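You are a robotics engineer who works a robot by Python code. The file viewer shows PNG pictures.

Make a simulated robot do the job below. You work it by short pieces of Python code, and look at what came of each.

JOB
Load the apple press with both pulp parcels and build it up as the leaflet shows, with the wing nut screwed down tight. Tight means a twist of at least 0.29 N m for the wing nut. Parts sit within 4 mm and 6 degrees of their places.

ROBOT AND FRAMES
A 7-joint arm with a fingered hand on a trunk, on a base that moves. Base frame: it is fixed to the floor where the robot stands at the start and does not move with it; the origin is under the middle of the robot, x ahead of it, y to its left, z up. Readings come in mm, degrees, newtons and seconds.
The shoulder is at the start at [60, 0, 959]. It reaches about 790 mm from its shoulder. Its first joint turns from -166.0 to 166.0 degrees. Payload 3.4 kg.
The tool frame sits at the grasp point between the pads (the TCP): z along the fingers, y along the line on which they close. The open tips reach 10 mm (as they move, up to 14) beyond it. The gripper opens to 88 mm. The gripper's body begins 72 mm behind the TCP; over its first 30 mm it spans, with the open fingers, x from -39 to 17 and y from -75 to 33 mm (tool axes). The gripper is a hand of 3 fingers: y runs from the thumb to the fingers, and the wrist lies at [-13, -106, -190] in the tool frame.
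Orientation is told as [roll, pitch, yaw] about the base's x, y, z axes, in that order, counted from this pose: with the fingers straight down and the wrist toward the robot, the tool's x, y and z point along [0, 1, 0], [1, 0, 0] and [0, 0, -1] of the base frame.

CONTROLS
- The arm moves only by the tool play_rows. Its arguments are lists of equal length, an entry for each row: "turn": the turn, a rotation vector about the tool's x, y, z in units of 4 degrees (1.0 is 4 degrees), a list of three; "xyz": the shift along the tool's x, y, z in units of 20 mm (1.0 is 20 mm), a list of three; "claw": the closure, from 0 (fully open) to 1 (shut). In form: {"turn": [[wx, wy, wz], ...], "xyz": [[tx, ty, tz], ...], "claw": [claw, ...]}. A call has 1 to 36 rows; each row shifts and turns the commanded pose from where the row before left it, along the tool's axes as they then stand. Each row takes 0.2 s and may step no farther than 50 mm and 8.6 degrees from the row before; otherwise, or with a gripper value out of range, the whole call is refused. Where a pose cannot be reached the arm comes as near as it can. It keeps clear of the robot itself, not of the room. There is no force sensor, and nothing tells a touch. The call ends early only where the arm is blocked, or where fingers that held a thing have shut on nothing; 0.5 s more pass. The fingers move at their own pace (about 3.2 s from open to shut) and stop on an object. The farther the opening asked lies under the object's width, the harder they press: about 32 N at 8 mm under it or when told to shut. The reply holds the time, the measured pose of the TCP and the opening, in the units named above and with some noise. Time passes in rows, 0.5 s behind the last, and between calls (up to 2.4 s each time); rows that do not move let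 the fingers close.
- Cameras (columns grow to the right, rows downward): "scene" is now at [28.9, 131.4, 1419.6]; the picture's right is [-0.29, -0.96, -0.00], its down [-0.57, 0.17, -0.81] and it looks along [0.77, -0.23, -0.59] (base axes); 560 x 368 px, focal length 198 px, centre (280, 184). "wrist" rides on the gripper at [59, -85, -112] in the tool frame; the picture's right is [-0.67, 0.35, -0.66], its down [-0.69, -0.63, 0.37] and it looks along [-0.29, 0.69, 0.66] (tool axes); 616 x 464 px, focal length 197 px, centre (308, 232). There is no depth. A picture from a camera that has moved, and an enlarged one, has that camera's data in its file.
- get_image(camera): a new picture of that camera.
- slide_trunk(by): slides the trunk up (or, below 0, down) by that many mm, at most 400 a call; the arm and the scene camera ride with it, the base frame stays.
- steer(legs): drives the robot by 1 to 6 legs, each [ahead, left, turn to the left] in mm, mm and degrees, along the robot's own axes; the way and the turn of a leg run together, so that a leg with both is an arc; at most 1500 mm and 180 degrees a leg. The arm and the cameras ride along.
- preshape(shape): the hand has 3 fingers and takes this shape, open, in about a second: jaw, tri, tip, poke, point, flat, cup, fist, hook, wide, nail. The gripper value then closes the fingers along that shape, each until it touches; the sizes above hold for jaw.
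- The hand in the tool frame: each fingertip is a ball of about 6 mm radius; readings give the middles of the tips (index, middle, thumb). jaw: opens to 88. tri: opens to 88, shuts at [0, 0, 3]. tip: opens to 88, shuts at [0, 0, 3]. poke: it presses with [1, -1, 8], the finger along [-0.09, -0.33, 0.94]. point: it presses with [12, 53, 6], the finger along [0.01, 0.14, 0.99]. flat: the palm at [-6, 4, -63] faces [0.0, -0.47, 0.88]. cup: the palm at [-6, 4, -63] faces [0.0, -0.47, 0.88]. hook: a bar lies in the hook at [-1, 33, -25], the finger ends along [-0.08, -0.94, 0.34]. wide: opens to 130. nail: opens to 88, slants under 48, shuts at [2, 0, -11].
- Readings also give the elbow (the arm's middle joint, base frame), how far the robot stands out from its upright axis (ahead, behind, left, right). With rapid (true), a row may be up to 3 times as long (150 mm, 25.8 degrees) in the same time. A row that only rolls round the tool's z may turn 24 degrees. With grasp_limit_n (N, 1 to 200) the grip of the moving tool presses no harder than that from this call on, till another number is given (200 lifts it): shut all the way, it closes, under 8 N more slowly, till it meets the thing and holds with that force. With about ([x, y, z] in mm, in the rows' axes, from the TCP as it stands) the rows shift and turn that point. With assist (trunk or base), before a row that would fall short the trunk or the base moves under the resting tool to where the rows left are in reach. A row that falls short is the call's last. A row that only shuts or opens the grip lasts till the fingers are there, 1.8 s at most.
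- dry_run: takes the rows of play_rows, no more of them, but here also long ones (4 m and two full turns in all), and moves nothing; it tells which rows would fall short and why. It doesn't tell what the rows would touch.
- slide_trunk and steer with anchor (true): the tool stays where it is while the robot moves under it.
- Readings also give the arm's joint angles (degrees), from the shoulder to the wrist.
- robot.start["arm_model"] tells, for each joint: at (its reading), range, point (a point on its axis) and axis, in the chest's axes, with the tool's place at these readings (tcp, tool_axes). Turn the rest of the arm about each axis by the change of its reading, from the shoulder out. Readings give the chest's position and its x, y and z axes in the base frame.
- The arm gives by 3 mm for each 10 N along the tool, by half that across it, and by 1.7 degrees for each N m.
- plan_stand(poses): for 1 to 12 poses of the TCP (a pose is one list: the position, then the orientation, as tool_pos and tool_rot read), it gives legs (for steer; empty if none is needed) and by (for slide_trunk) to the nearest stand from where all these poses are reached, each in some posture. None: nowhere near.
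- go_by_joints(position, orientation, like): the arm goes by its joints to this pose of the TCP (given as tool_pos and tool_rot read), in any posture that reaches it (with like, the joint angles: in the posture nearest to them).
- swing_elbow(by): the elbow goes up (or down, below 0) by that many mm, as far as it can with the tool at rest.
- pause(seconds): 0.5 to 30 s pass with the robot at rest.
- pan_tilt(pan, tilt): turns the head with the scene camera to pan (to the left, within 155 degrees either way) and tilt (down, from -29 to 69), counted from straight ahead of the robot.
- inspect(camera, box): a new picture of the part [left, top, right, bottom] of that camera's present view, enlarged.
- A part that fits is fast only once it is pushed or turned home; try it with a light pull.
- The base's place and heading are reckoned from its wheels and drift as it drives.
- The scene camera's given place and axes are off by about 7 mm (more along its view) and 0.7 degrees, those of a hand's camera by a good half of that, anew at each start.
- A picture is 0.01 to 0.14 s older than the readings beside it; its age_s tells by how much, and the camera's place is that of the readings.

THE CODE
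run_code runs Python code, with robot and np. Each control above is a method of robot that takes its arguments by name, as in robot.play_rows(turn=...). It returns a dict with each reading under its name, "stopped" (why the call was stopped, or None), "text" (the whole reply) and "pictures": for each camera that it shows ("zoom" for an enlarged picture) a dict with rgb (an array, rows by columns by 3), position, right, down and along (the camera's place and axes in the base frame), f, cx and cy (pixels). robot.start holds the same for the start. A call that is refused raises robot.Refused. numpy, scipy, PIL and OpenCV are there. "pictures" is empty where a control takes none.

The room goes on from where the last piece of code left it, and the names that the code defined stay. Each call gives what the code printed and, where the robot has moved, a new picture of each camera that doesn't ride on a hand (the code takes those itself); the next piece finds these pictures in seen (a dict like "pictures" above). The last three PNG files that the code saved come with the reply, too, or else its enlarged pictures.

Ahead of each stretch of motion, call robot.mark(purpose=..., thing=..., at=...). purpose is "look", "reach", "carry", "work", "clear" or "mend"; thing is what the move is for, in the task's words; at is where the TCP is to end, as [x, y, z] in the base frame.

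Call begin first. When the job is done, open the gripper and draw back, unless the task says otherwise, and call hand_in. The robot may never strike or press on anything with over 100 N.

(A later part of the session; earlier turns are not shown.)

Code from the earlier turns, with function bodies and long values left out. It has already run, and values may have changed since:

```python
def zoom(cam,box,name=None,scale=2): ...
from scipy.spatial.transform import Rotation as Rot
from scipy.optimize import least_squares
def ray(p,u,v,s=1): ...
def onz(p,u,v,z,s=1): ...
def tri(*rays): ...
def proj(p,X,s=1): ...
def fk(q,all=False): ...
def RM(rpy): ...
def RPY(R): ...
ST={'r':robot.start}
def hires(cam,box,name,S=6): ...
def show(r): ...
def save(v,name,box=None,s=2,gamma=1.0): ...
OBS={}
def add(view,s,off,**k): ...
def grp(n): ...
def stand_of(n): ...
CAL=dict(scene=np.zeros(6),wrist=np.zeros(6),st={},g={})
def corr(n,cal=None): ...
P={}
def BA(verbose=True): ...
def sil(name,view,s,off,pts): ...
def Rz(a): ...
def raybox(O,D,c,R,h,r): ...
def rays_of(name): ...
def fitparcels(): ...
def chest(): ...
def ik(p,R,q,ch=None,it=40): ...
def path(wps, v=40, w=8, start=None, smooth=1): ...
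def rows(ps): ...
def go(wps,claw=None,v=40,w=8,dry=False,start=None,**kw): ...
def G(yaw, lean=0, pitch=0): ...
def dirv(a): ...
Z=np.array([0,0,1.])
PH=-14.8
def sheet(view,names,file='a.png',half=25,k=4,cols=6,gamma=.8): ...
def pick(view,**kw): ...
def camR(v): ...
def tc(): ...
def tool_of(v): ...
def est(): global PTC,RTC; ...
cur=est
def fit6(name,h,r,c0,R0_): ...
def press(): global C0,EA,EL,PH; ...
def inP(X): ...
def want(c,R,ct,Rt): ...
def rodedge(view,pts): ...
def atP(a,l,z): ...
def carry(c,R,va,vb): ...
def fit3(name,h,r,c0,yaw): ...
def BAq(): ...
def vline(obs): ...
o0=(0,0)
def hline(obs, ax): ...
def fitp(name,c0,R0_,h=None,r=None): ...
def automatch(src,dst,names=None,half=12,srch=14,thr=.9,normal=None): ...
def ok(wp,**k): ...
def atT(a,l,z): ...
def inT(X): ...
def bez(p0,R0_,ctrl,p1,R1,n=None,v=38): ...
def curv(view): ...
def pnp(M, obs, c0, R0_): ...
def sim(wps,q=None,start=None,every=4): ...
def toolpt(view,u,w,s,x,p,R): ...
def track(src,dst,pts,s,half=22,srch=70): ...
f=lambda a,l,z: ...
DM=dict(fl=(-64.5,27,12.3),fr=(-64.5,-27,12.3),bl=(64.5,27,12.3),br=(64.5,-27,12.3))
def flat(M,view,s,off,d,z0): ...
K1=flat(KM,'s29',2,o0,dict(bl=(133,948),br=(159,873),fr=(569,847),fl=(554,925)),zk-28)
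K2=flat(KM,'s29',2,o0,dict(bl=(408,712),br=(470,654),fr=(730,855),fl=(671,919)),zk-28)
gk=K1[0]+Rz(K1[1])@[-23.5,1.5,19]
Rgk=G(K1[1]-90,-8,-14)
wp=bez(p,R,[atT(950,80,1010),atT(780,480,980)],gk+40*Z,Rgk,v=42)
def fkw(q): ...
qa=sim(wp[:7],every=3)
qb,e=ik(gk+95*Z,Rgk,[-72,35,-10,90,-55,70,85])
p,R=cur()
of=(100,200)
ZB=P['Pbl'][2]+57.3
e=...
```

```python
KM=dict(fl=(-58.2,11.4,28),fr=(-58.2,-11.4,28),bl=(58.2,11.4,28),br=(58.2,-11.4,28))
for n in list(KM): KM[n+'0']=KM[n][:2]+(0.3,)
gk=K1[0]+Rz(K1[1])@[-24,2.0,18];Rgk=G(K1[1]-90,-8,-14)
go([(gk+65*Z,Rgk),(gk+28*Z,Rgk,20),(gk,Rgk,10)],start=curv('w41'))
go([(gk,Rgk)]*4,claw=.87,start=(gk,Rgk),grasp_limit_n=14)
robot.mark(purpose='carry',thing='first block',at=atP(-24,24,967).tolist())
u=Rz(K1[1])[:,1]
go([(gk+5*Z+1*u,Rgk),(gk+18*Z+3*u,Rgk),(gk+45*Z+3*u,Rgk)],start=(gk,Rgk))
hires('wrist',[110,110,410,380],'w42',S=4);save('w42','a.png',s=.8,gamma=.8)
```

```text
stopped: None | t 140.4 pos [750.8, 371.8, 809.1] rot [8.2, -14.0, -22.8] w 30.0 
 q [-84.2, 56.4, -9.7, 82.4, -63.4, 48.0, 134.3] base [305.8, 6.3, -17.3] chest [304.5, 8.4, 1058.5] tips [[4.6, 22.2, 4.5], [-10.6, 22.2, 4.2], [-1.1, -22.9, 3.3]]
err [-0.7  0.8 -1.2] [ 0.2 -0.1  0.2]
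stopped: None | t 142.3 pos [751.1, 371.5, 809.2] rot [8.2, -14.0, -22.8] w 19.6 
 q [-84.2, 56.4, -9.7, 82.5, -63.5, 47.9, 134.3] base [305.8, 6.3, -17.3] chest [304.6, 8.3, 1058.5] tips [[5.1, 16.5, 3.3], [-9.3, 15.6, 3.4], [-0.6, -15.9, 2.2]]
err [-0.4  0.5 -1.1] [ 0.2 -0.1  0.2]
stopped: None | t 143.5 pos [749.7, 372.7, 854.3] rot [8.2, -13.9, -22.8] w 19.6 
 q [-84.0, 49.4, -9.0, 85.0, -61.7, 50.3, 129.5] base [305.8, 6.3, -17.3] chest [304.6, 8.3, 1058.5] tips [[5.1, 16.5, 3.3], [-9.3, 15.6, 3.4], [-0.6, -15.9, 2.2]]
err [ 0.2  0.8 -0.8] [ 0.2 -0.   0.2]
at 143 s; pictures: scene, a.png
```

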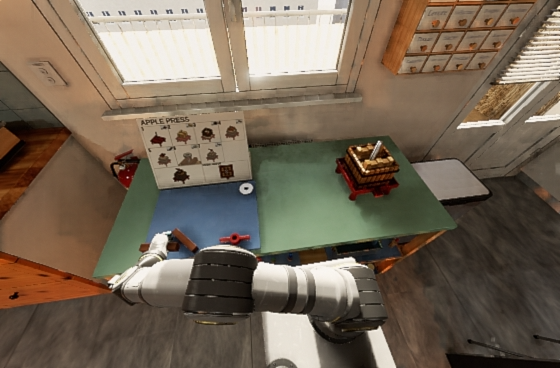

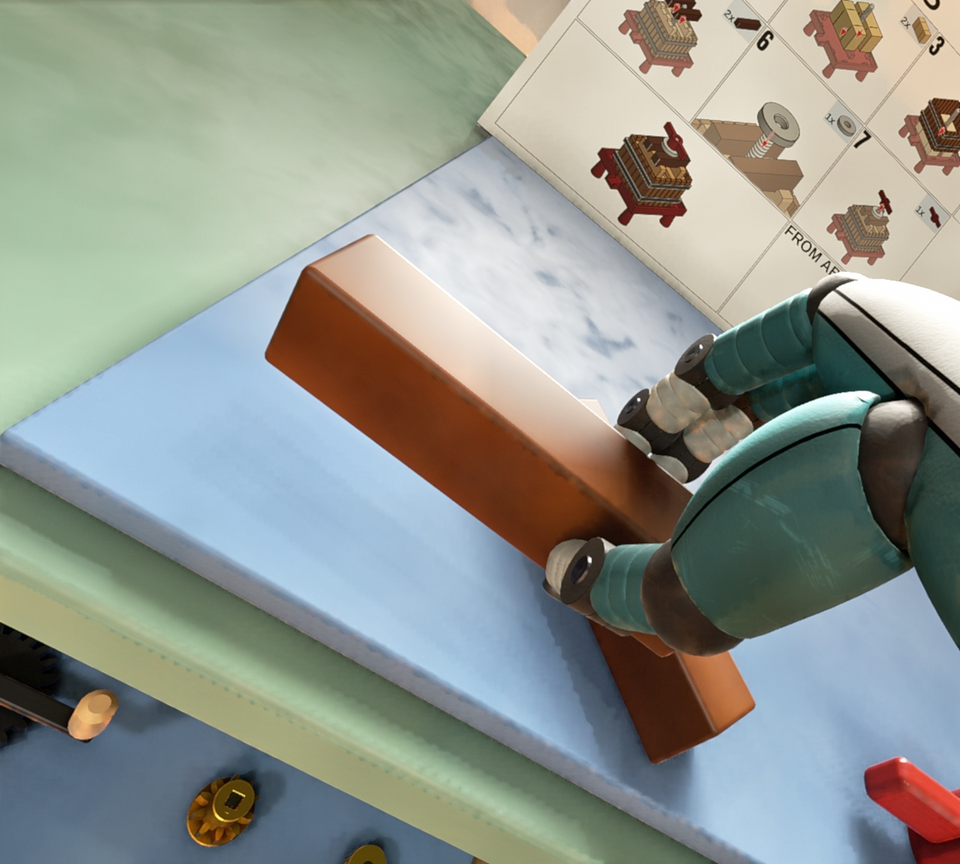

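```python
def pnp2(M,obs,c0,R0_):
    L=[];E=[]
    for v,s,off,d in obs:
        cv_=corr(v)
        for n,(u,w) in d.items():
            o,dd=ray(cv_,u/s+off[0],w/s+off[1])
            if '__' in n: a,b=n.split('__')[:2];E.append((np.array(M[a],float),np.array(M[b],float),o,dd))
            else: L.append((np.array(M[n],float),o,dd))
    Xm,O,D=[np.array(a) for a in zip(*L)]
    def res(x):
        R=Rot.from_rotvec(np.radians(x[3:])).as_matrix()@R0_;c=c0+x[:3];e=[]
        for a,b,o,d in E:
            n=np.cross(R@(b-a),d);e.append((c+R@a-o)@n/np.linalg.norm(n))
        return np.r_[np.cross(Xm@R.T+c-O,D).ravel(),e]
    s=least_squares(res,np.zeros(6),loss='soft_l1',f_scale=.6)
    c=c0+s.x[:3];R=Rot.from_rotvec(np.radians(s.x[3:])).as_matrix()@R0_
    print('c',c,'inP',inP(c),'rpy',Rot.from_matrix(R).as_euler('xyz',degrees=True),'res',np.linalg.norm(s.fun[:3*len(L)].reshape(-1,3),axis=1),s.fun[3*len(L):]);return c,R
o42=dict(bl=(303,267),br=(374,232),bl0=(263,357),fl0=(662,658),br__fr=(685,486),br__fr__2=(560,386),bl__fl=(580,487),bl0__fl0=(500,534))
c42,R42=pnp2(KM,[('w42',.8,o0,o42)],K1[0]+45*Z,Rz(K1[1]));p,R=cur();print('TCP',R42.T@(p-c42),[R42.T@(p+R@t-c42) for t in ST['r']['fingertips']])
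ZN=ZB-.6+36.2
pt,Rt=want(c42,R42,atP(-5,30,ZN+20),Rz(PH));print(inP(pt),RPY(Rt))
pm=pt+100*EL+15*Z-8*EA
wp=bez(p,R,[atT(680,520,960),atT(830,200,1010)],pm,Rt,v=32)[:-2]+[(pm,Rt)]+bez(pm,Rt,[],pt,Rt,n=5)
sim(wp,every=6)
if ok(wp):
    go(wp)
    hires('wrist',[60,60,460,464],'w43',S=3);save('w43','a.png',s=.9,gamma=.75)
    hires('scene',[325,120,418,205],'s43');save('s43','b.png',s=1.5,gamma=.8)
```

```text
c [758.5 394.6 837.8] inP [-178.4  829.4  837.8] rpy [-2.9  1.1 65.5] res [0.2 0.2 0.4 0.3] [-0.4  0.1  0.  -0.1]
TCP [-24.3  -1.   16.7] [array([-18.4, -17.6,  17.5]), array([-32.5, -17.5,  15. ]), array([-24.9,  14.1,  11.4])]
[-29.3  29.  985.1] [   9.4  -11.1 -103.7]
0 [599. 584. 855.] [-84.  50.  -9.  85. -62.  50. 129.] 0
6 [677. 476. 930.] [-76.  33. -13.  97. -57.  54. 126.] 0
12 [745. 310. 975.] [-66.  19. -22. 110. -55.  55. 125.] 0
18 [783. 130. 996.] [-53.  13. -33. 114. -54.  53. 120.] 0
24 [ 781.  -55. 1001.] [-35.  18. -43. 110. -48.  46. 111.] 0
30 [ 789. -185.  985.] [-12.  29. -42.  99. -38.  34.  95.] 0
30 every row is in reach
stopped: None | t 150.7 pos [695.5, -416.5, 986.2] rot [9.5, -11.4, -103.5] w 19.6 
 q [-13.3, 29.1, -42.3, 99.1, -37.7, 33.7, 95.5] base [305.8, 6.3, -17.3] chest [305.7, 6.3, 1057.4] tips [[5.1, 16.5, 3.3], [-9.3, 15.6, 3.4], [-0.6, -15.9, 2.2]]
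err [1.2 0.8 0.8] [-0.3 -0.1  0.3]
at 151 s; pictures: scene, a.png, b.png
```

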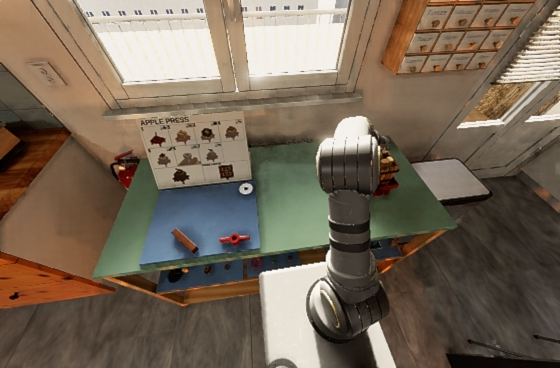

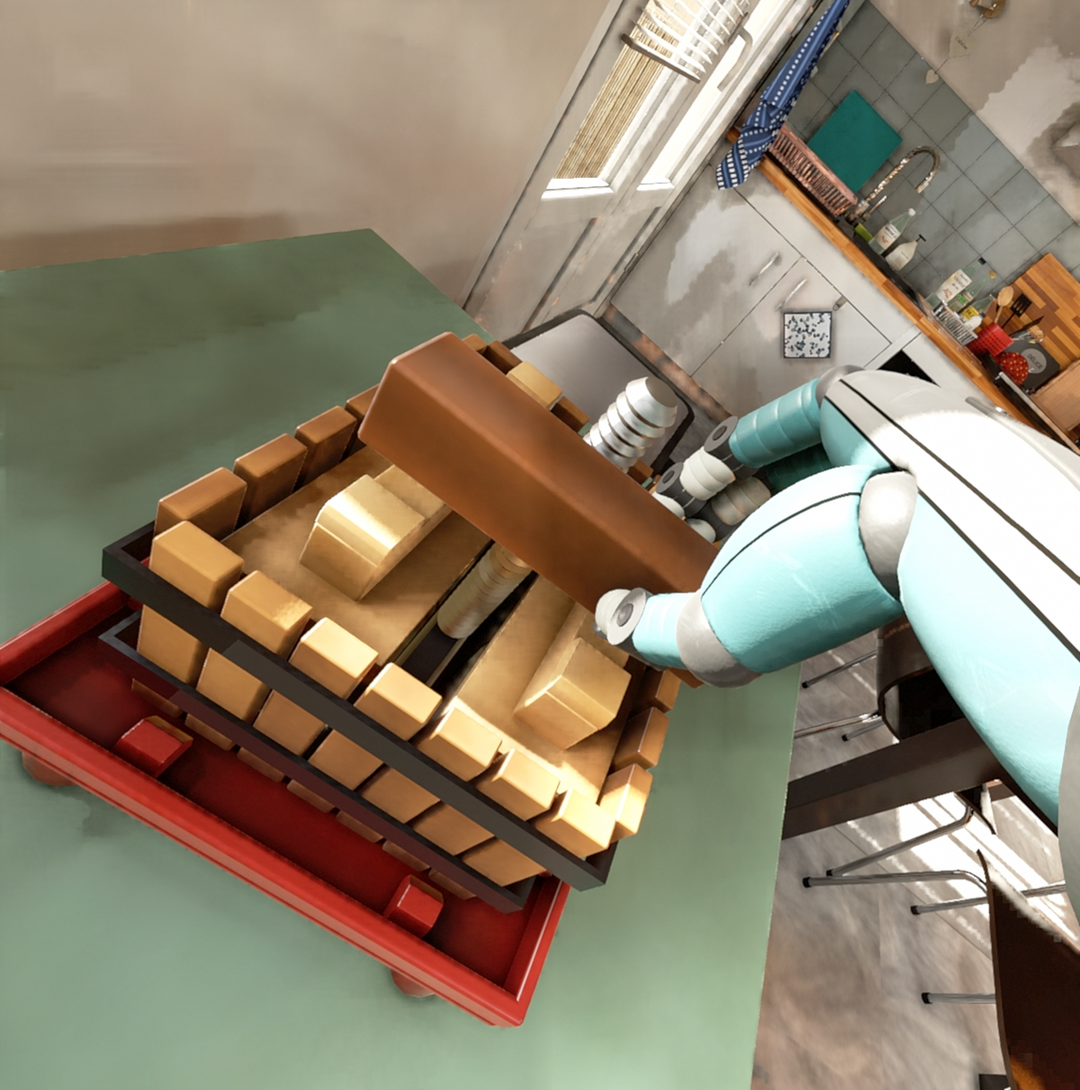

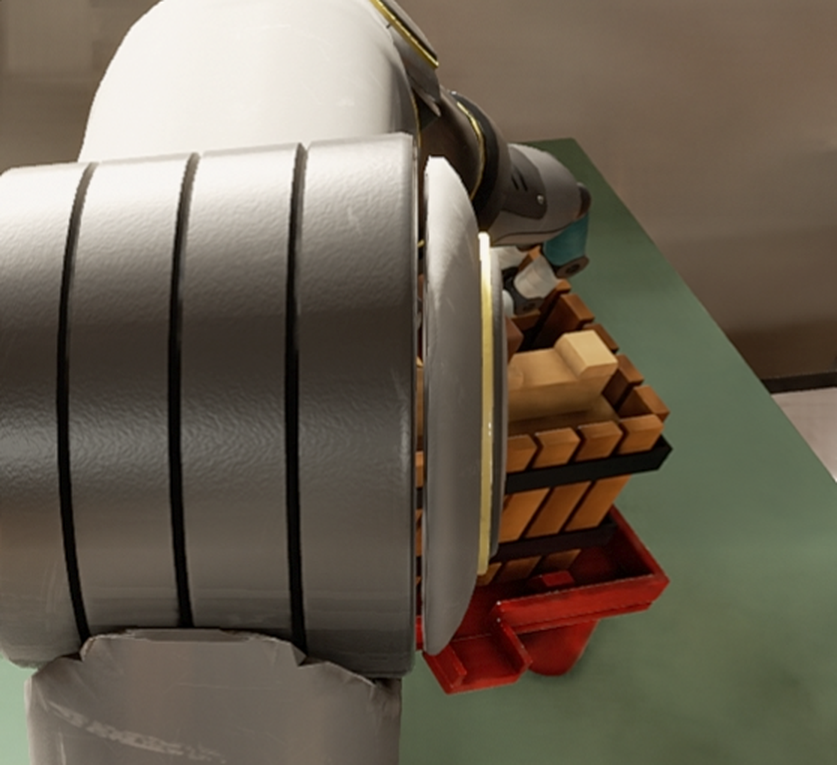

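```python
add('w43',.9,o0,NHbl=(102,549),NHfl=(605,886),NBlb=(153,539),Pfl=(522,1026),top=(662,391),LFof=(432,927),LFif=(444,907),LFob=(399,903),Tbr=(370,228))
BAq();print(CAL['g']['w43'])
o43=dict(bl=(391,360),br=(450,331),bl0=(357,435),fl0=(691,687),br__fr=(710,543),br__fr__2=(560,420),bl0__fl0=(560,588))
c43,R43=pnp2(KM,[('w43',.9,o0,o43)],*carry(c42,R42,'w42','w43'));c,R=carry(c42,R42,'w42','w43');print(inP(c),Rot.from_matrix(R).as_euler('xyz',degrees=True))
v=corr('w43');print('teeth',[inP(onz(v,u,w,ZB+41.8,.9)) for u,w in[(366,474),(426,519),(579,637),(631,676)]])
c43=(c43+c)/2
pt,Rt=want(c43,R43,atP(-0.3,24.0,0),Rz(PH))
go([(pt+(ZN+13)*Z,Rt,5),(pt+(ZN+8)*Z,Rt,5)])
hires('wrist',[60,60,460,464],'w44',S=3);automatch('w43','w44',thr=.85);BAq()
c44,R44=carry(c43,R43,'w43','w44');print(inP(c44),Rot.from_matrix(R44).as_euler('xyz',degrees=True),ZN)
save('w44','a.png',(200,250,1000,950),s=.9,gamma=.8)
```

```text
cost 359.9 994 {0: array([-1.63,  1.66,  0.13]), 3: array([ 0.16,  0.17, -0.05])} ["w16 1.2 [('matfl', 3.1)]", "w19 1.74 [('LTR', 3.3), ('Atl', 4.4)]", "w30 1.85 [('matfr', 3.2)]", "w35 1.75 [('Abr', 3.7)]", "w38 1.36 [('FLil', 3.1)]", "w43 2.81 [('LFif', 3.3), ('LFob', 6.3)]", "w7 1.72 [('LBof', 4.1)]", "w9 1.79 [('L7br', 3.5)]"]
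press [ 716.4 -452.8    0. ] -15.03 top [ 716.7 -453.3 1014. ] rim 855.5
[ 0.5  0.2  0.4 -0.   0.   0. ]
c [ 720.3 -423.7  967.5] inP [ -3.8  29.2 967.5] rpy [ -0.1  -0.5 -14.4] res [0.1 0.1 0.3 0.3] [-0.4 -0.3  0.2]
[ -4.2  30.5 968. ] [ -0.2  -0.2 -14.7]
teeth [array([ 48.6,  39.1, 954.5]), array([ 28.3,  39.2, 954.5]), array([-27.7,  40.1, 954.5]), array([-48. ,  40.1, 954.5])]
stopped: None | t 151.6 pos [699.7, -422.4, 974.9] rot [9.1, -11.1, -104.2] w 19.4 
 q [-11.5, 31.9, -41.3, 97.2, -36.1, 33.4, 95.2] base [305.8, 6.3, -17.3] chest [305.8, 6.3, 1057.4] tips [[5.1, 16.5, 3.3], [-10.2, 15.4, 2.9], [0.8, -16.1, 1.4]]
err [ 0.2  0.7 -0.5] [ 0.2 -0.1 -0.1]
w44 8 matched, mean shift [0.5 5.2]
cost 376.4 1010 {0: array([-1.61,  1.66,  0.13]), 3: array([ 0.19,  0.23, -0.05])} ["w16 1.19 [('matfl', 3.1)]", "w19 1.73 [('LTR', 3.2), ('Atl', 4.4)]", "w29 1.38 [('LFob', 3.1)]", "w30 1.86 [('matfr', 3.2)]", "w35 1.75 [('Abr', 3.7)]", "w38 1.38 [('FLil', 3.2)]", "w43 2.48 [('LFif', 3.0), ('LFob', 5.7)]", "w44 2.47 [('LFif', 3.2), ('LFob', 5.2)]", "w7 1.73 [('LBof', 4.2)]", "w9 1.79 [('L7br', 3.5)]"]
press [ 716.4 -452.6    0. ] -15.04 top [ 716.7 -453.1 1013.9] rim 855.3
[ -0.7  24.  955.7] [  0.2  -0.  -15.1] 948.3461120481643
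at 152 s; pictures: scene, a.png
```

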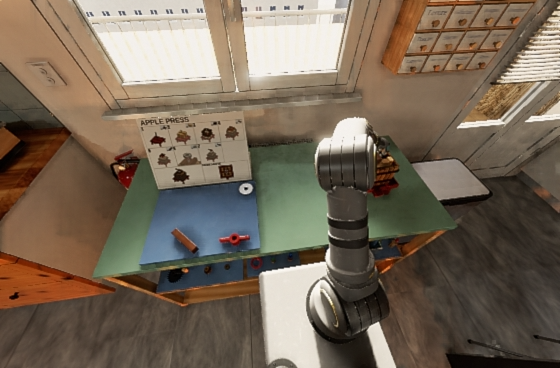

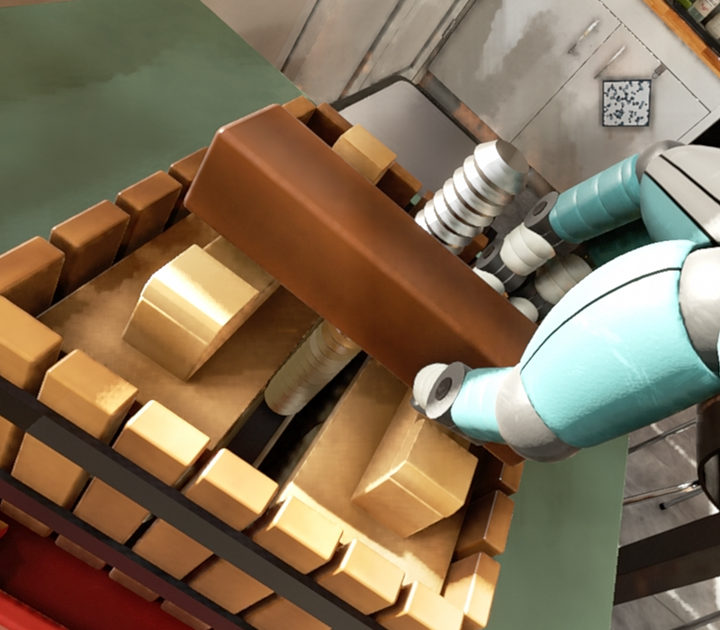

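```python
for k in[('w43','LFob'),('w44','LFob')]:OBS.pop(k,None)
p,R=cur();p1_=p-8.0*Z+.3*EA
go([(p1_,R,3)])
pe=p1_+50*Z+25*EL-14*EA
robot.mark(purpose='clear',thing='first block',at=pe.tolist())
go([(p1_,R)]*2+[(p1_+1*Z,R),(p1_+8*Z-1.5*EA,R),(p1_+26*Z-6*EA,R),(pe,R)],claw=[.665],start=(p1_,R))
hires('wrist',[60,60,460,464],'w45',S=3);automatch('w43','w45',thr=.85);BAq();save('w45','b.png',(200,350,1000,1050),s=.9,gamma=.8)
gk=K2[0]+Rz(K2[1])@[-22,0,21.5];Rgk=G(K2[1]-90,-12,0)
robot.mark(purpose='reach',thing='second block',at=gk.tolist())
p,R=cur()
wp=bez(p,R,[atT(830,80,1030),atT(720,450,980)],gk+45*Z,Rgk,v=42);sim(wp+[(gk,Rgk)],every=6)
if ok(wp+[(gk,Rgk)]):
    go(wp,claw=.55)
    hires('wrist',[60,60,460,464],'w46',S=3);save('w46','a.png',(100,200,1100,1200),s=.9,gamma=.8)
```

```text
stopped: None | t 152.7 pos [699.0, -423.2, 969.0] rot [9.2, -11.2, -104.1] w 18.6 
 q [-11.5, 32.9, -41.4, 97.5, -36.2, 32.4, 96.0] base [305.8, 6.3, -17.3] chest [305.5, 6.5, 1057.5] tips [[5.1, 16.5, 3.3], [-9.3, 14.9, 4.5], [0.8, -16.1, 1.4]]
err [-0.2 -1.1  2.2] [-0.1 -0.1  0.1]
stopped: None | t 155.2 pos [691.2, -395.1, 1017.4] rot [9.1, -11.2, -104.1] w 30.7 
 q [-17.9, 22.8, -43.9, 100.8, -39.4, 39.6, 94.9] base [305.8, 6.3, -17.3] chest [305.6, 6.4, 1057.4] tips [[4.9, 21.4, 2.7], [-8.4, 20.4, 2.6], [0.2, -22.5, 1.5]]
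err [-0.9 -0.7  1.7] [-0.1  0.   0.1]
w45 8 matched, mean shift [ 2.1 -0. ]
cost 374.8 1022 {0: array([-1.6 ,  1.63,  0.13]), 3: array([ 0.22,  0.28, -0.05])} ["w16 1.19 [('matfl', 3.1)]", "w19 1.74 [('LTR', 3.2), ('Atl', 4.4)]", "w30 1.84 [('matfr', 3.2)]", "w35 1.75 [('Abr', 3.7)]", "w38 1.35 [('FLil', 3.1)]", "w45 1.99 [('top', 3.3)]", "w7 1.72 [('LBof', 4.1)]", "w9 1.8 [('L7br', 3.5)]"]
press [ 716.5 -452.6    0. ] -15.04 top [ 716.7 -453.1 1014. ] rim 855.3
0 [ 779. -165. 1018.] [-18.  22. -44. 101. -40.  40.  95.] 0
6 [ 790.   37. 1015.] [-42.  13. -37. 109. -46.  53. 110.] 0
12 [748. 273. 983.] [-60.  19. -23. 104. -40.  63. 123.] 0
18 [660. 484. 906.] [-73.  42. -11.  83. -35.  66. 132.] 0
23 [617. 535. 815.] [-77.  56.  -9.  75. -36.  61. 139.] 0
23 every row is in reach
stopped: None | t 160.6 pos [752.6, 320.6, 863.6] rot [12.1, -0.1, -60.0] w 39.3 
 q [-76.1, 49.9, -7.5, 76.1, -36.3, 65.2, 136.2] base [305.8, 6.3, -17.3] chest [305.1, 9.1, 1057.3] tips [[5.0, 24.5, 2.9], [-8.9, 25.6, 3.5], [-1.0, -26.8, 2.0]]
err [2.2 0.1 3.5] [ 0.1 -0.1 -0.1]
at 161 s; pictures: scene, b.png, a.png
```

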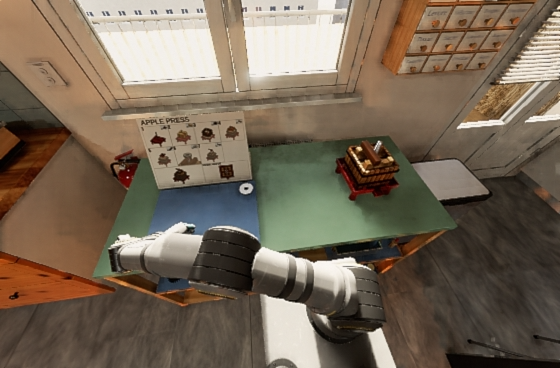

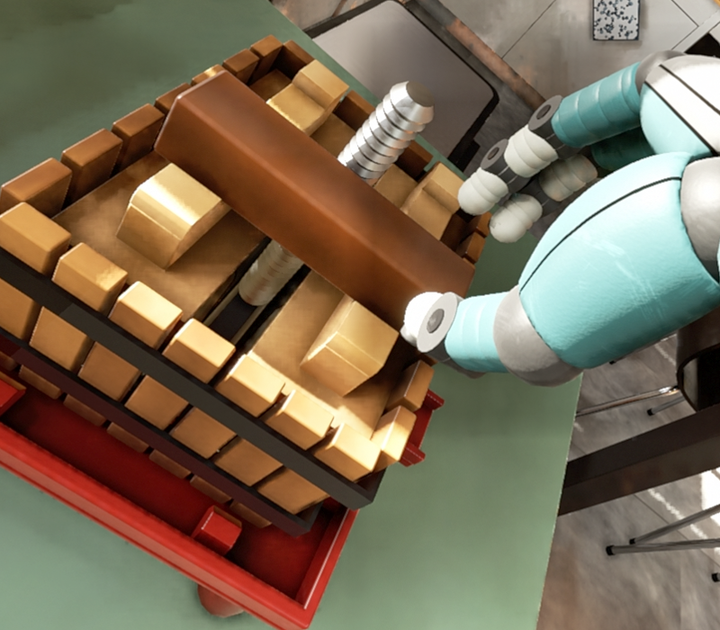

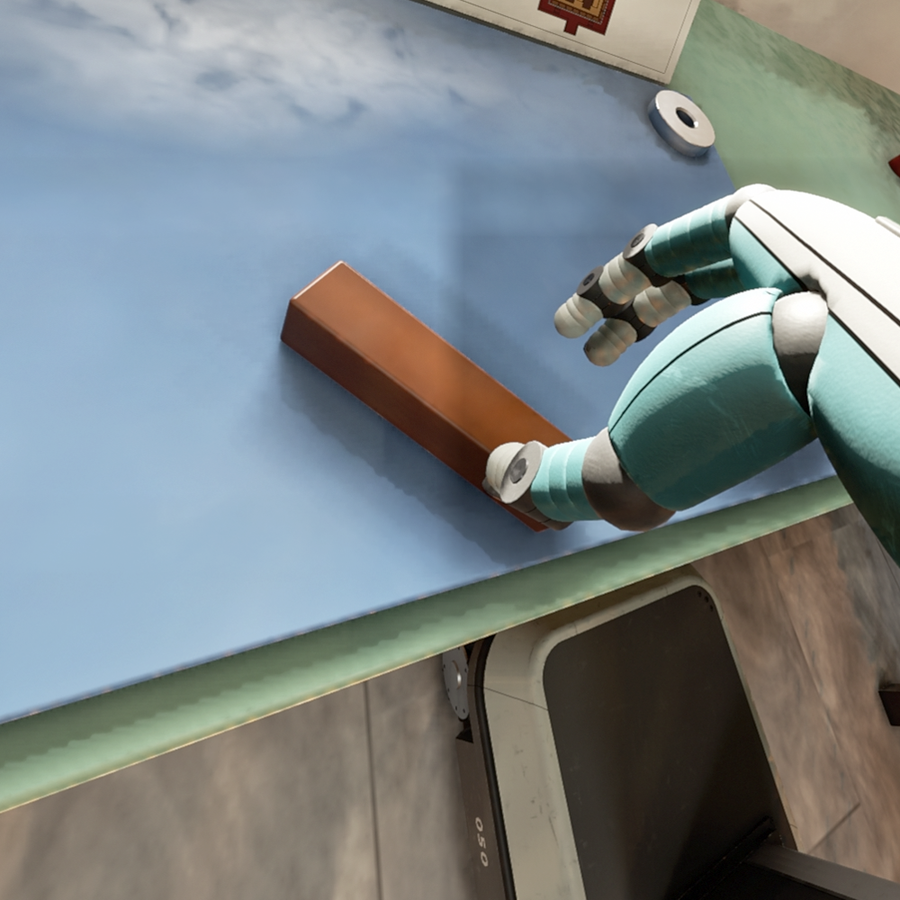

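```python
hires('scene',[325,120,418,205],'s46');automatch('s41','s46');save('s46','b.png',(100,100,460,370),s=2,gamma=.8)
c,R=pnp2(KM,[('w46',.9,(100,200),dict(bl=(290,298),br=(343,260),bl0=(279,339),fl0=(537,533),br__fr=(560,432),bl0__fl0=(460,475)))],K2[0],Rz(K2[1]))
kk=flat(KM,'w46',.9,(100,200),dict(bl=(290,298),br=(343,260),bl0=(279,339),fl0=(537,533)),K2[0][2]-.5)
gk=kk[0]+Rz(kk[1])@[-22,0,20.5];Rgk=G(kk[1]-90,-12,0)
go([(gk+22*Z,Rgk,14),(gk,Rgk,10)],start=tool_of('w46'))
go([(gk,Rgk)]*4,claw=.87,start=(gk,Rgk),grasp_limit_n=14)
robot.mark(purpose='carry',thing='second block',at=atP(-22,-24.5,970).tolist())
go([(gk+5*Z,Rgk),(gk+18*Z,Rgk),(gk+45*Z-5*EL,Rgk)],start=(gk,Rgk))
hires('wrist',[110,110,410,380],'w47',S=4);save('w47','a.png',(200,200,1100,950),s=.8,gamma=.8)
```

```text
s46 12 matched, mean shift [-0.5 -0.1]
c [775.1 327.5 791.5] inP [-145.8  768.6  791.5] rpy [ 2.1  0.4 26.6] res [0.3 0.4 0.2 0.2] [ 0.2 -0.1]
c [774.9 327.5] T [637.7 548.7 792.8] P [-146.   768.6  792.8] yaw 26.6 [0.6 0.5 0.6 0.3]
stopped: None | t 162.0 pos [753.2, 317.4, 812.5] rot [12.2, -0.2, -63.3] w 39.3 
 q [-76.2, 57.7, -8.0, 72.6, -35.2, 63.5, 141.0] base [305.8, 6.3, -17.3] chest [305.1, 9.2, 1057.3] tips [[5.0, 24.5, 2.9], [-8.9, 25.6, 3.5], [-1.0, -26.8, 2.0]]
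err [-2.4 -0.  -1.1] [-0.  -0.2  0.1]
stopped: None | t 163.6 pos [753.2, 317.5, 812.4] rot [12.2, -0.1, -63.3] w 18.6 
 q [-76.2, 57.7, -8.0, 72.6, -35.2, 63.5, 141.0] base [305.8, 6.3, -17.3] chest [305.1, 9.2, 1057.3] tips [[5.2, 14.1, 4.4], [-9.1, 14.7, 3.0], [0.7, -16.8, 1.2]]
err [-2.3  0.1 -1.2] [ 0.  -0.2  0.1]
stopped: None | t 164.8 pos [753.9, 312.1, 854.2] rot [12.1, -0.1, -63.3] w 18.5 
 q [-76.2, 50.8, -8.3, 76.3, -34.9, 65.8, 138.3] base [305.8, 6.3, -17.3] chest [305.2, 9.2, 1057.3] tips [[5.2, 14.1, 4.4], [-9.1, 14.7, 3.0], [0.7, -16.8, 1.2]]
err [-0.6 -0.6 -3.5] [-0.1 -0.1  0.1]
at 165 s; pictures: scene, b.png, a.png
```

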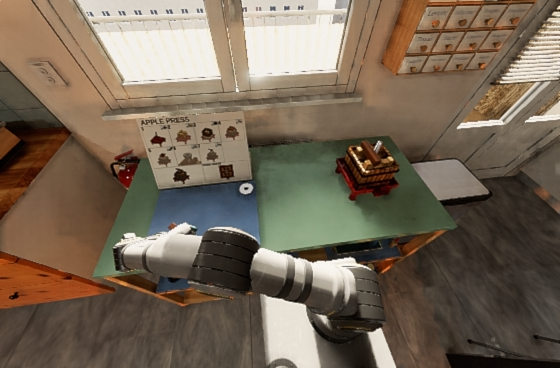

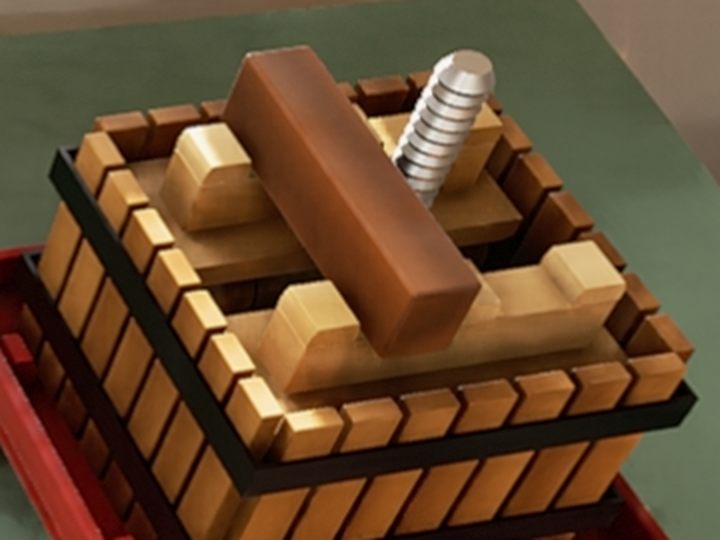

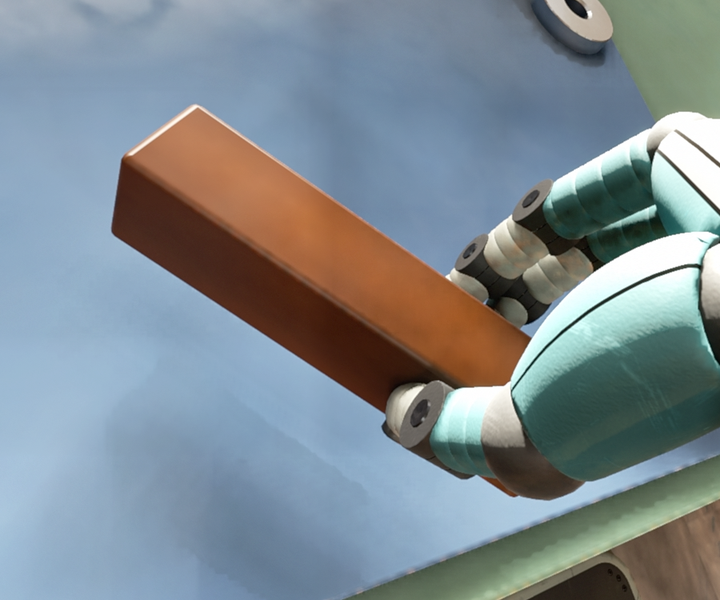

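```python
BAq()
cK1,RK1=pnp2(KM,[('s46',2,(100,100),dict(bl=(247,54),br=(307,44),fr=(480,286),fl=(414,297),fl0=(383,358),fr0=(447,347))),('w45',.9,(200,350),dict(bl=(177,98),br=(224,69),bl0=(152,149)))],atP(0,24,ZN),Rz(PH))
o47=dict(bl=(122,156),br=(195,102),bl0=(110,232),fl0=(513,498),br__fr=(520,330),br__fr__2=(360,217),bl__fl=(400,345),bl0__fl0=(350,390))
c47,R47=pnp2(KM,[('w47',.8,(200,200),o47)],kk[0]+42*Z,Rz(kk[1]));p,R=cur();print('TCP',R47.T@(p-c47),[R47.T@(p+R@t-c47) for t in ST['r']['fingertips']])
pt,Rt=want(c47,R47,atP(-5,-30,ZN+20),Rz(PH));print(inP(pt),RPY(Rt))
pm=pt+70*Z+45*EL-5*EA
wp=bez(p,R,[atT(690,480,960),atT(830,150,1060)],pm,Rt,v=34)[:-3]+[(pm,Rt,49)]+bez(pm,Rt,[pt+75*Z-10*EL-5*EA,pt+60*Z-3*EL-3*EA],pt,Rt,n=8)
print([inP(w_[0]).round().tolist() for w_ in wp[-12:]])
if ok(wp):
    go(wp)
    hires('wrist',[60,60,460,464],'w48',S=3);automatch('w43','w48',thr=.8);BAq();save('w48','a.png',(0,250,1000,1150),s=.9,gamma=.75)
    c48,R48=carry(c47,R47,'w47','w48');print(inP(c48),Rot.from_matrix(R48).as_euler('xyz',degrees=True))
```

```text
cost 383.5 1046 {0: array([-1.58,  1.63,  0.13]), 3: array([ 0.23,  0.28, -0.05])} ["w16 1.19 [('matfl', 3.1)]", "w19 1.74 [('LTR', 3.2), ('Atl', 4.4)]", "w30 1.85 [('matfr', 3.2)]", "w35 1.75 [('Abr', 3.7)]", "w38 1.44 [('FLil', 3.1)]", "w45 2.02 [('top', 3.3)]", "w7 1.76 [('LBof', 4.3)]", "w9 1.79 [('L7br', 3.5)]"]
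press [ 716.4 -452.6    0. ] -15.04 top [ 716.7 -453.1 1014. ] rim 855.3
c [ 722.3 -430.5  948.5] inP [ -0.   22.9 948.5] rpy [ -0.6  -0.6 -15.1] res [0.8 0.3 0.6 0.1 0.5 0.1 0.2 0.2 0.7] []
c [772.  323.9 835.1] inP [-147.8  764.3  835.1] rpy [ 1.5  2.3 26.9] res [0.1 0.2 0.3 0.1] [-0.  -0.2  0.   0. ]
TCP [-22.7  -1.4  18.8] [array([-16.6, -15.6,  16.2]), array([-30.8, -16.2,  14. ]), array([-21.6,  15.3,  17.3])]
[-27.7 -31.4 987.1] [  14.3   -1.6 -105.2]
[[-18.0, 147.0, 1053.0], [-20.0, 114.0, 1055.0], [-23.0, 80.0, 1056.0], [-33.0, 14.0, 1057.0], [-33.0, 8.0, 1058.0], [-33.0, -4.0, 1058.0], [-32.0, -22.0, 1055.0], [-31.0, -32.0, 1041.0], [-30.0, -33.0, 1023.0], [-29.0, -32.0, 1005.0], [-28.0, -32.0, 993.0], [-28.0, -31.0, 987.0]]
33 every row is in reach
stopped: None | t 172.6 pos [681.7, -476.0, 986.6] rot [14.5, -1.5, -105.1] w 17.9 
 q [4.9, 33.2, -36.8, 87.5, -9.5, 31.7, 67.8] base [305.8, 6.3, -17.3] chest [306.0, 7.1, 1057.5] tips [[4.8, 14.4, 4.4], [-9.1, 14.7, 3.0], [0.7, -16.8, 1.2]]
err [-0.9 -0.4 -0.5] [ 0.  -0.2  0.1]
w48 2 matched, mean shift [0.8 3.6]
cost 387.0 1050 {0: array([-1.56,  1.73,  0.13]), 3: array([ 0.24,  0.29, -0.05])} ["w16 1.16 [('matfl', 3.0)]", "w19 1.74 [('LTR', 3.2), ('Atl', 4.4)]", "w30 1.86 [('matfr', 3.2)]", "w35 1.75 [('Abr', 3.7)]", "w38 1.44 [('FLil', 3.1)]", "w45 2.11 [('top', 3.8)]", "w7 1.76 [('LBof', 4.4)]", "w9 1.8 [('L7br', 3.5)]"]
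press [ 716.4 -452.5    0. ] -15.04 top [ 716.7 -452.9 1014. ] rim 855.3
[ -5.6 -32.  967.6] [  0.1  -0.4 -15. ]
at 173 s; pictures: scene, a.png
```

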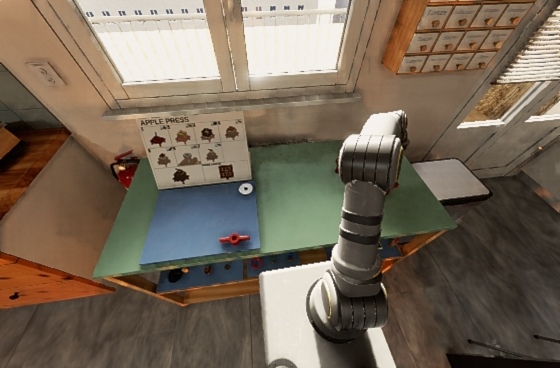

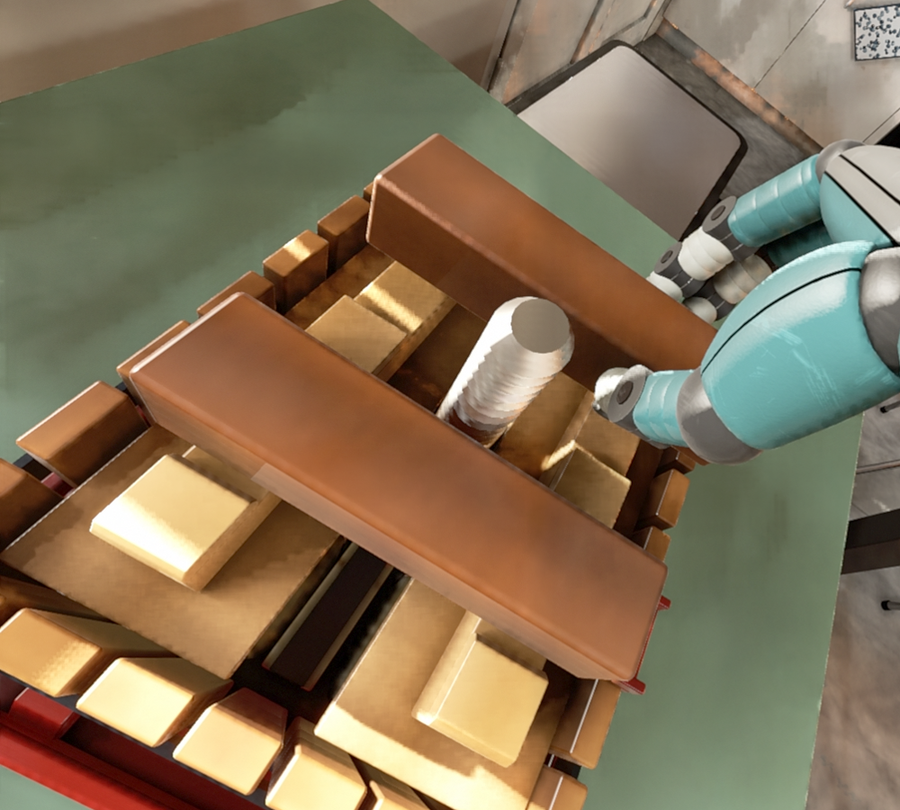

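```python
of=(0,250)
add('w48',.9,of,top=(540,325));BAq()
c48,R48=carry(c47,R47,'w47','w48');print(inP(c48))
v=corr('w48');print('teeth',[inP(onz(v,u/.9,w/.9+250,ZB+41.8)) for u,w in[(346,295),(408,333),(577,446),(631,483),(170,454),(254,503),(476,638),(548,678)]])
flat(KM,'w48',.9,of,dict(bl=(130,372),br=(241,291),fr=(668,565),fl=(634,682)),ZN)
pt,Rt=want(c48,R48,atP(-0.2,-24.7,0),Rz(PH))
go([(pt+(ZN+13)*Z,Rt,5),(pt+(ZN+8)*Z,Rt,5)])
hires('wrist',[60,60,460,464],'w49',S=3);automatch('w48','w49',thr=.8,half=40,srch=20);BAq()
c49,R49=carry(c47,R47,'w47','w49');print(inP(c49),Rot.from_matrix(R49).as_euler('xyz',degrees=True),ZN)
pt,Rt=want(c49,R49,atP(-0.2,-24.7,0),Rz(PH))
if abs(inP(c49)[1]+24.7)<3:
    go([(pt+(ZN+5)*Z,Rt,5),(pt+(ZN-1.8)*Z,Rt,4)])
    hires('wrist',[60,60,460,464],'w50',S=3);automatch('w49','w50',thr=.8,half=40,srch=20);BAq()
    c50,R50=carry(c47,R47,'w47','w50');print(inP(c50),Rot.from_matrix(R50).as_euler('xyz',degrees=True),ZN)
    save('w50','a.png',(0,250,1000,1150),s=.9,gamma=.75)
```

```text
cost 384.5 1050 {0: array([-1.6 ,  1.67,  0.13]), 3: array([ 0.23,  0.29, -0.05])} ["w16 1.18 [('matfl', 3.1)]", "w19 1.74 [('LTR', 3.2), ('Atl', 4.4)]", "w30 1.83 [('matfr', 3.1)]", "w35 1.75 [('Abr', 3.7)]", "w38 1.44 [('FLil', 3.1)]", "w45 2.04 [('top', 3.4)]", "w7 1.76 [('LBof', 4.3)]", "w9 1.8 [('L7br', 3.5)]"]
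press [ 716.4 -452.6    0. ] -15.04 top [ 716.6 -453.1 1014. ] rim 855.3
[ -5.7 -31.3 967.3]
teeth [array([ 48.4, -10.4, 954.5]), array([ 28.8, -10.8, 954.5]), array([-29.5,  -9.6, 954.5]), array([-49.2,  -9. , 954.5]), array([ 48.1,  38.5, 954.5]), array([ 28.1,  38.6, 954.5]), array([-29.1,  39.6, 954.5]), array([-48.5,  39.4, 954.5])]
c [ 721.7 -430.3] T [ 818.7 -189.1  948.3] P [ -0.7  22.9 948.3] yaw -15.8 [0.2 0.2 0.4 0.7]
stopped: None | t 173.8 pos [687.0, -470.9, 976.0] rot [14.0, -1.6, -105.3] w 17.9 
 q [3.7, 34.7, -37.0, 87.6, -9.8, 31.5, 69.4] base [305.8, 6.2, -17.3] chest [306.0, 7.1, 1057.5] tips [[4.8, 14.4, 4.4], [-9.1, 14.7, 3.0], [0.7, -16.8, 1.2]]
err [-1.1  0.2  0.9] [ 0.1  0.2 -0.1]
w49 2 matched, mean shift [ 2.1 -2.4]
cost 386.1 1054 {0: array([-1.62,  1.7 ,  0.13]), 3: array([ 0.21,  0.29, -0.05])} ["w16 1.18 [('matfl', 3.1)]", "w19 1.74 [('LTR', 3.2), ('Atl', 4.4)]", "w30 1.81 [('matfr', 3.0)]", "w35 1.75 [('Abr', 3.7)]", "w38 1.44 [('FLil', 3.1)]", "w45 2.02 [('top', 3.4)]", "w7 1.76 [('LBof', 4.3)]", "w9 1.8 [('L7br', 3.5)]"]
press [ 716.3 -452.7    0. ] -15.04 top [ 716.5 -453.2 1014. ] rim 855.3
[ -0.8 -24.3 957.7] [  0.1   0.3 -15.1] 948.3461120481643
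stopped: None | t 174.6 pos [687.3, -471.4, 968.4] rot [14.6, -1.6, -105.2] w 18.4 
 q [3.4, 35.5, -37.2, 88.4, -9.7, 29.5, 70.3] base [305.8, 6.2, -17.3] chest [305.7, 7.5, 1057.7] tips [[3.4, 14.9, 4.4], [-9.1, 14.7, 3.0], [0.7, -16.8, 1.2]]
err [ 0.  -0.1  3.2] [-0.1 -0.3  0.1]
w50 2 matched, mean shift [ 2.1 -0.2]
cost 387.4 1058 {0: array([-1.64,  1.74,  0.13]), 3: array([ 0.21,  0.3 , -0.05])} ["w16 1.18 [('matfl', 3.0)]", "w19 1.74 [('LTR', 3.2), ('Atl', 4.4)]", "w35 1.75 [('Abr', 3.7)]", "w38 1.44 [('FLil', 3.1)]", "w45 2.04 [('top', 3.4)]", "w7 1.76 [('LBof', 4.3)]", "w9 1.8 [('L7br', 3.5)]"]
press [ 716.2 -452.7    0. ] -15.04 top [ 716.5 -453.2 1014. ] rim 855.3
[  0.4 -25.1 949.4] [ -0.1  -0.4 -15. ] 948.3461120481643
at 175 s; pictures: scene, a.png
```

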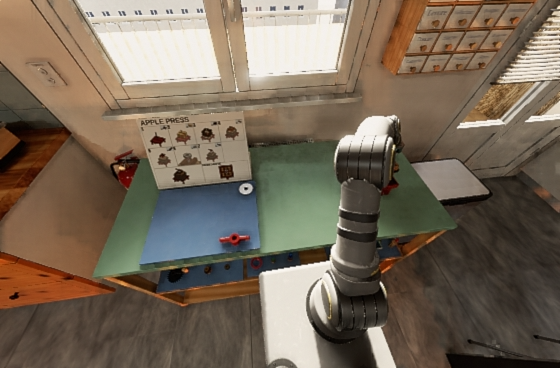

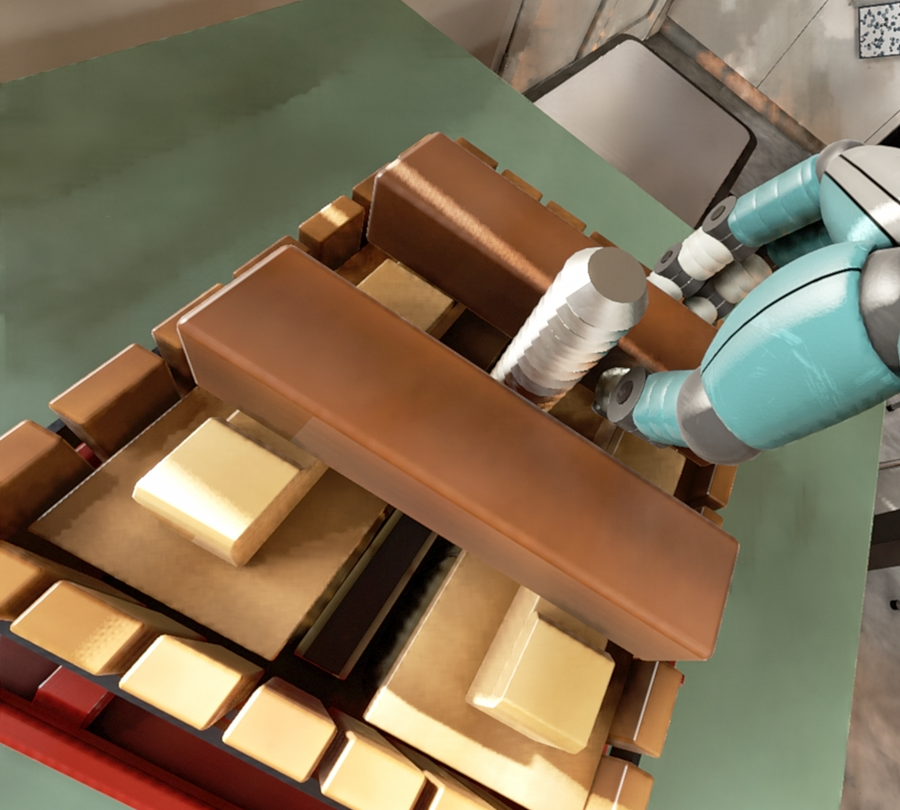

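```python
p,R=cur();p1_=p-.5*Z-.5*EA
pe=p1_+66*Z-22*EA
robot.mark(purpose='clear',thing='second block',at=pe.tolist())
go([(p1_,R)]*3+[(p1_+8*Z-1.5*EA,R),(p1_+30*Z-8*EA,R),(pe,R)],claw=[.665])
hires('wrist',[60,60,460,464],'w51',S=3);automatch('w48','w51',thr=.8,half=30,srch=20);save('w51','b.png',(100,400,900,1150),s=.9,gamma=.8)
ZW=P['washer'][2];print(P['washer'])
Rgw=G(-20,0,-1);gw=P['washer']+Rgw@[1.5,0,0]+0.3*Z
robot.mark(purpose='reach',thing='washer',at=gw.tolist())
p,R=cur()
wp=bez(p,R,[atT(770,-60,1080),atT(830,280,1000)],gw+40*Z,Rgw,v=42)
if ok(wp+[(gw,Rgw)]):
    go(wp,claw=[.665,.665,.665,.665,.2])
    hires('wrist',[110,60,410,380],'w52',S=4);save('w52','a.png',s=.8,gamma=.9)
```

```text
stopped: None | t 177.2 pos [666.8, -461.6, 1031.4] rot [14.5, -1.5, -105.2] w 28.9 
 q [1.8, 25.8, -39.3, 89.5, -11.7, 36.4, 66.4] base [305.8, 6.2, -17.3] chest [305.9, 7.1, 1057.5] tips [[5.2, 21.5, 4.1], [-8.7, 21.3, 4.0], [0.2, -21.5, 2.7]]
err [ 1.1  3.9 -2.2] [ 0.2  0.1 -0. ]
w51 2 matched, mean shift [-0.9 -1.6]
[900.1  44.7 802.5]
19 every row is in reach
stopped: None | t 182.0 pos [900.0, 42.0, 838.9] rot [-0.4, -0.8, -20.0] w 70.8 
 q [-40.5, 43.0, -15.9, 94.5, -40.0, 15.1, 70.3] base [305.8, 6.3, -17.3] chest [305.7, 8.8, 1056.8] tips [[5.3, 40.2, 2.4], [-10.1, 41.6, 3.9], [-0.2, -42.0, 3.4]]
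err [-0.9 -3.8 -4.2] [-0.3  0.3  0. ]
at 182 s; pictures: scene, b.png, a.png
```

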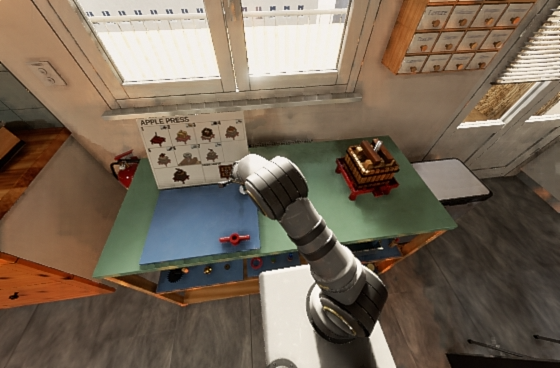

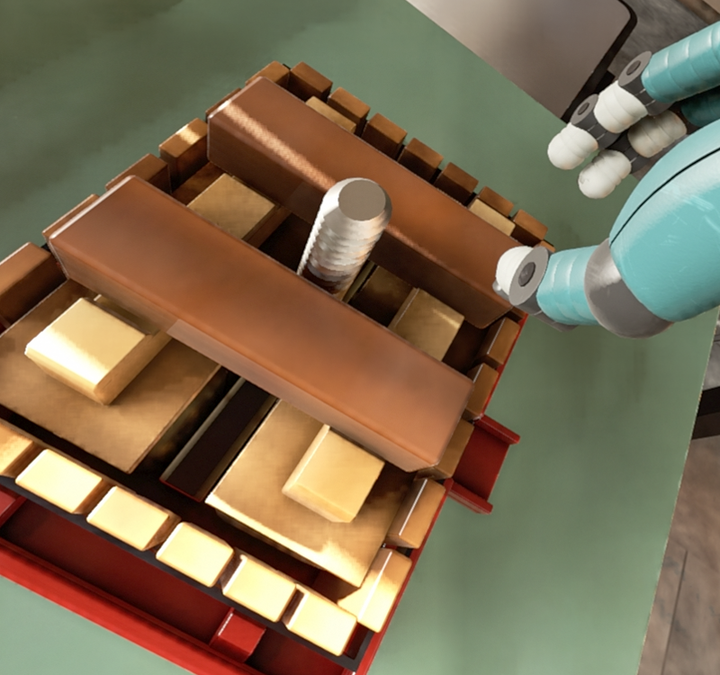

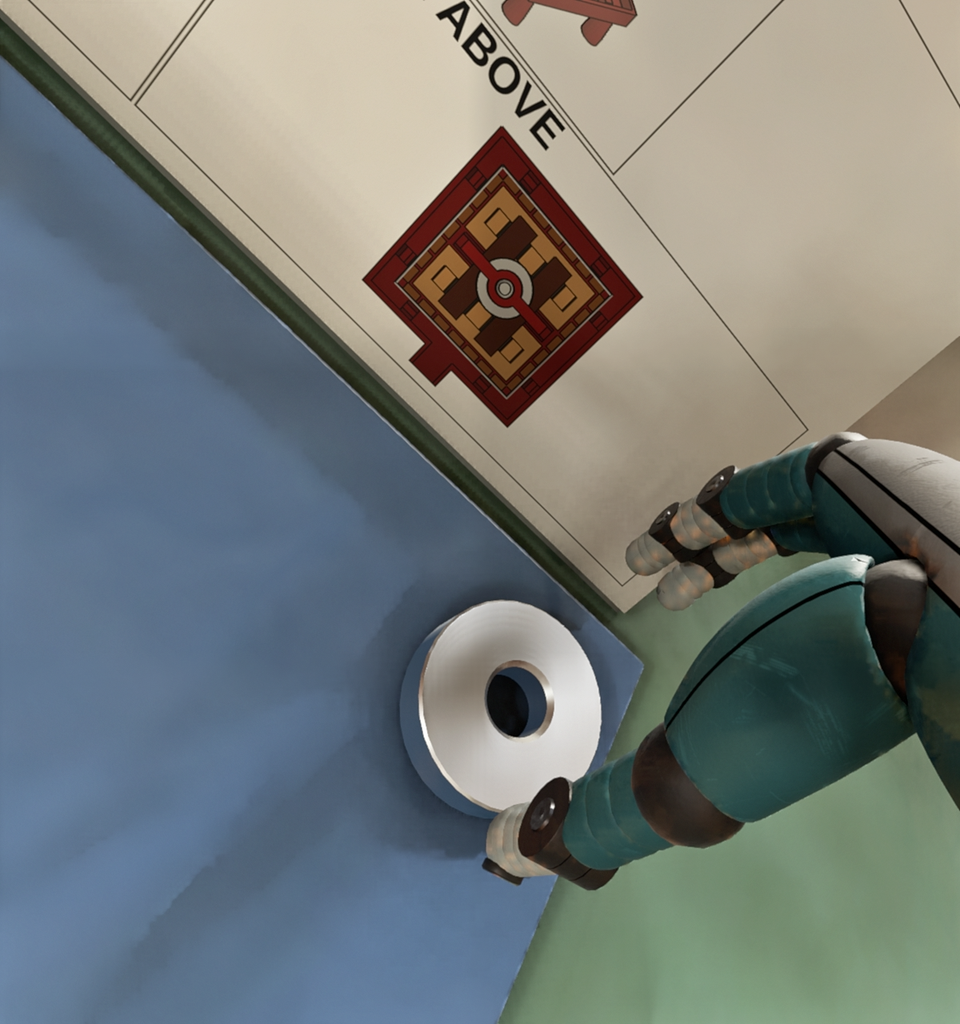

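```python
add('w52',.8,o0,Atl=(502,125),Atr=(644,297),Abr=(508,428),Abl=(362,279),Ac=(505,289),LAtr=(808,430),LAbr=(622,586),L7br=(614,173),washer=(519,698),matbr=(645,666))
add('w51',.9,(100,400),top=(361,199));BAq();print(CAL['g']['w52'],P['washer'])
flat(KM,'w51',.9,(100,400),dict(bl=(207,119),br=(260,74),bl0=(207,160),fl0=(478,329)),ZN)
import ast
def cmdpos():
    tx=robot.dry_run(turn=[[0,0,0]],xyz=[[0,0,0]],claw=[ST['claw']])['text'];T=np.array(ast.literal_eval(tx.split('(base frame): ')[1].split('\n')[0]))
    return T.mean(0)-cur()[1]@np.mean(ST['r']['fingertips'],0)
print('cmd',cmdpos(),'meas',cur()[0],'vis',curv('w52')[0])
def circ(view,s,off,pts,z):
    v=corr(view);X=np.array([onz(v,u/s+off[0],w/s+off[1],z)[:2] for u,w in pts]);s_=least_squares(lambda x:np.linalg.norm(X-x[:2],axis=1)-x[2],np.r_[X.mean(0),10]);print('circle',s_.x,s_.fun);return s_.x
ZW=P['washer'][2]
wc=circ('w52',.8,o0,[(500,600),(570,628),(602,708),(590,768),(418,697),(437,630),(440,772),(490,810)],ZW-.7)
circ('w52',.8,o0,[(516,660),(554,702),(524,739),(485,697)],ZW)
circ('w52',.8,o0,[(516,667),(547,702),(520,738),(486,700)],ZW-1)
```

```text
cost 393.7 1082 {0: array([-1.65,  1.75,  0.13]), 3: array([ 0.16,  0.27, -0.05])} ["w19 1.72 [('LTR', 3.3), ('Atl', 4.3)]", "w35 1.82 [('Abr', 3.8)]", "w38 1.44 [('FLil', 3.1)]", "w45 2.03 [('top', 3.3)]", "w7 1.76 [('LBof', 4.3)]", "w9 1.88 [('L7br', 3.7)]"]
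press [ 716.2 -452.7    0. ] -15.04 top [ 716.5 -453.2 1014. ] rim 855.3
[ 0.4 -0.2  0.2  0.   0.  -0. ] [900.6  44.8 802.1]
c [ 710.5 -477.1] T [ 822.3 -237.1  948.3] P [  0.8 -25.1 948.3] yaw -14.7 [0.5 1.2 0.7 0.2]
cmd [900.7  41.5 838.7] meas [899.7  42.2 838.6] vis [899.9  42.2 838.5]
circle [900.7  44.5  29.5] [-0.7  0.5 -0.1 -0.1 -0.1  0.4  0.2 -0.1]
circle [900.7  44.6  11. ] [-0.2  0.2 -0.2  0.2]
circle [900.   44.9   9.8] [-0.1  0.1 -0.1  0.1]
at 182 s; pictures: scene
```

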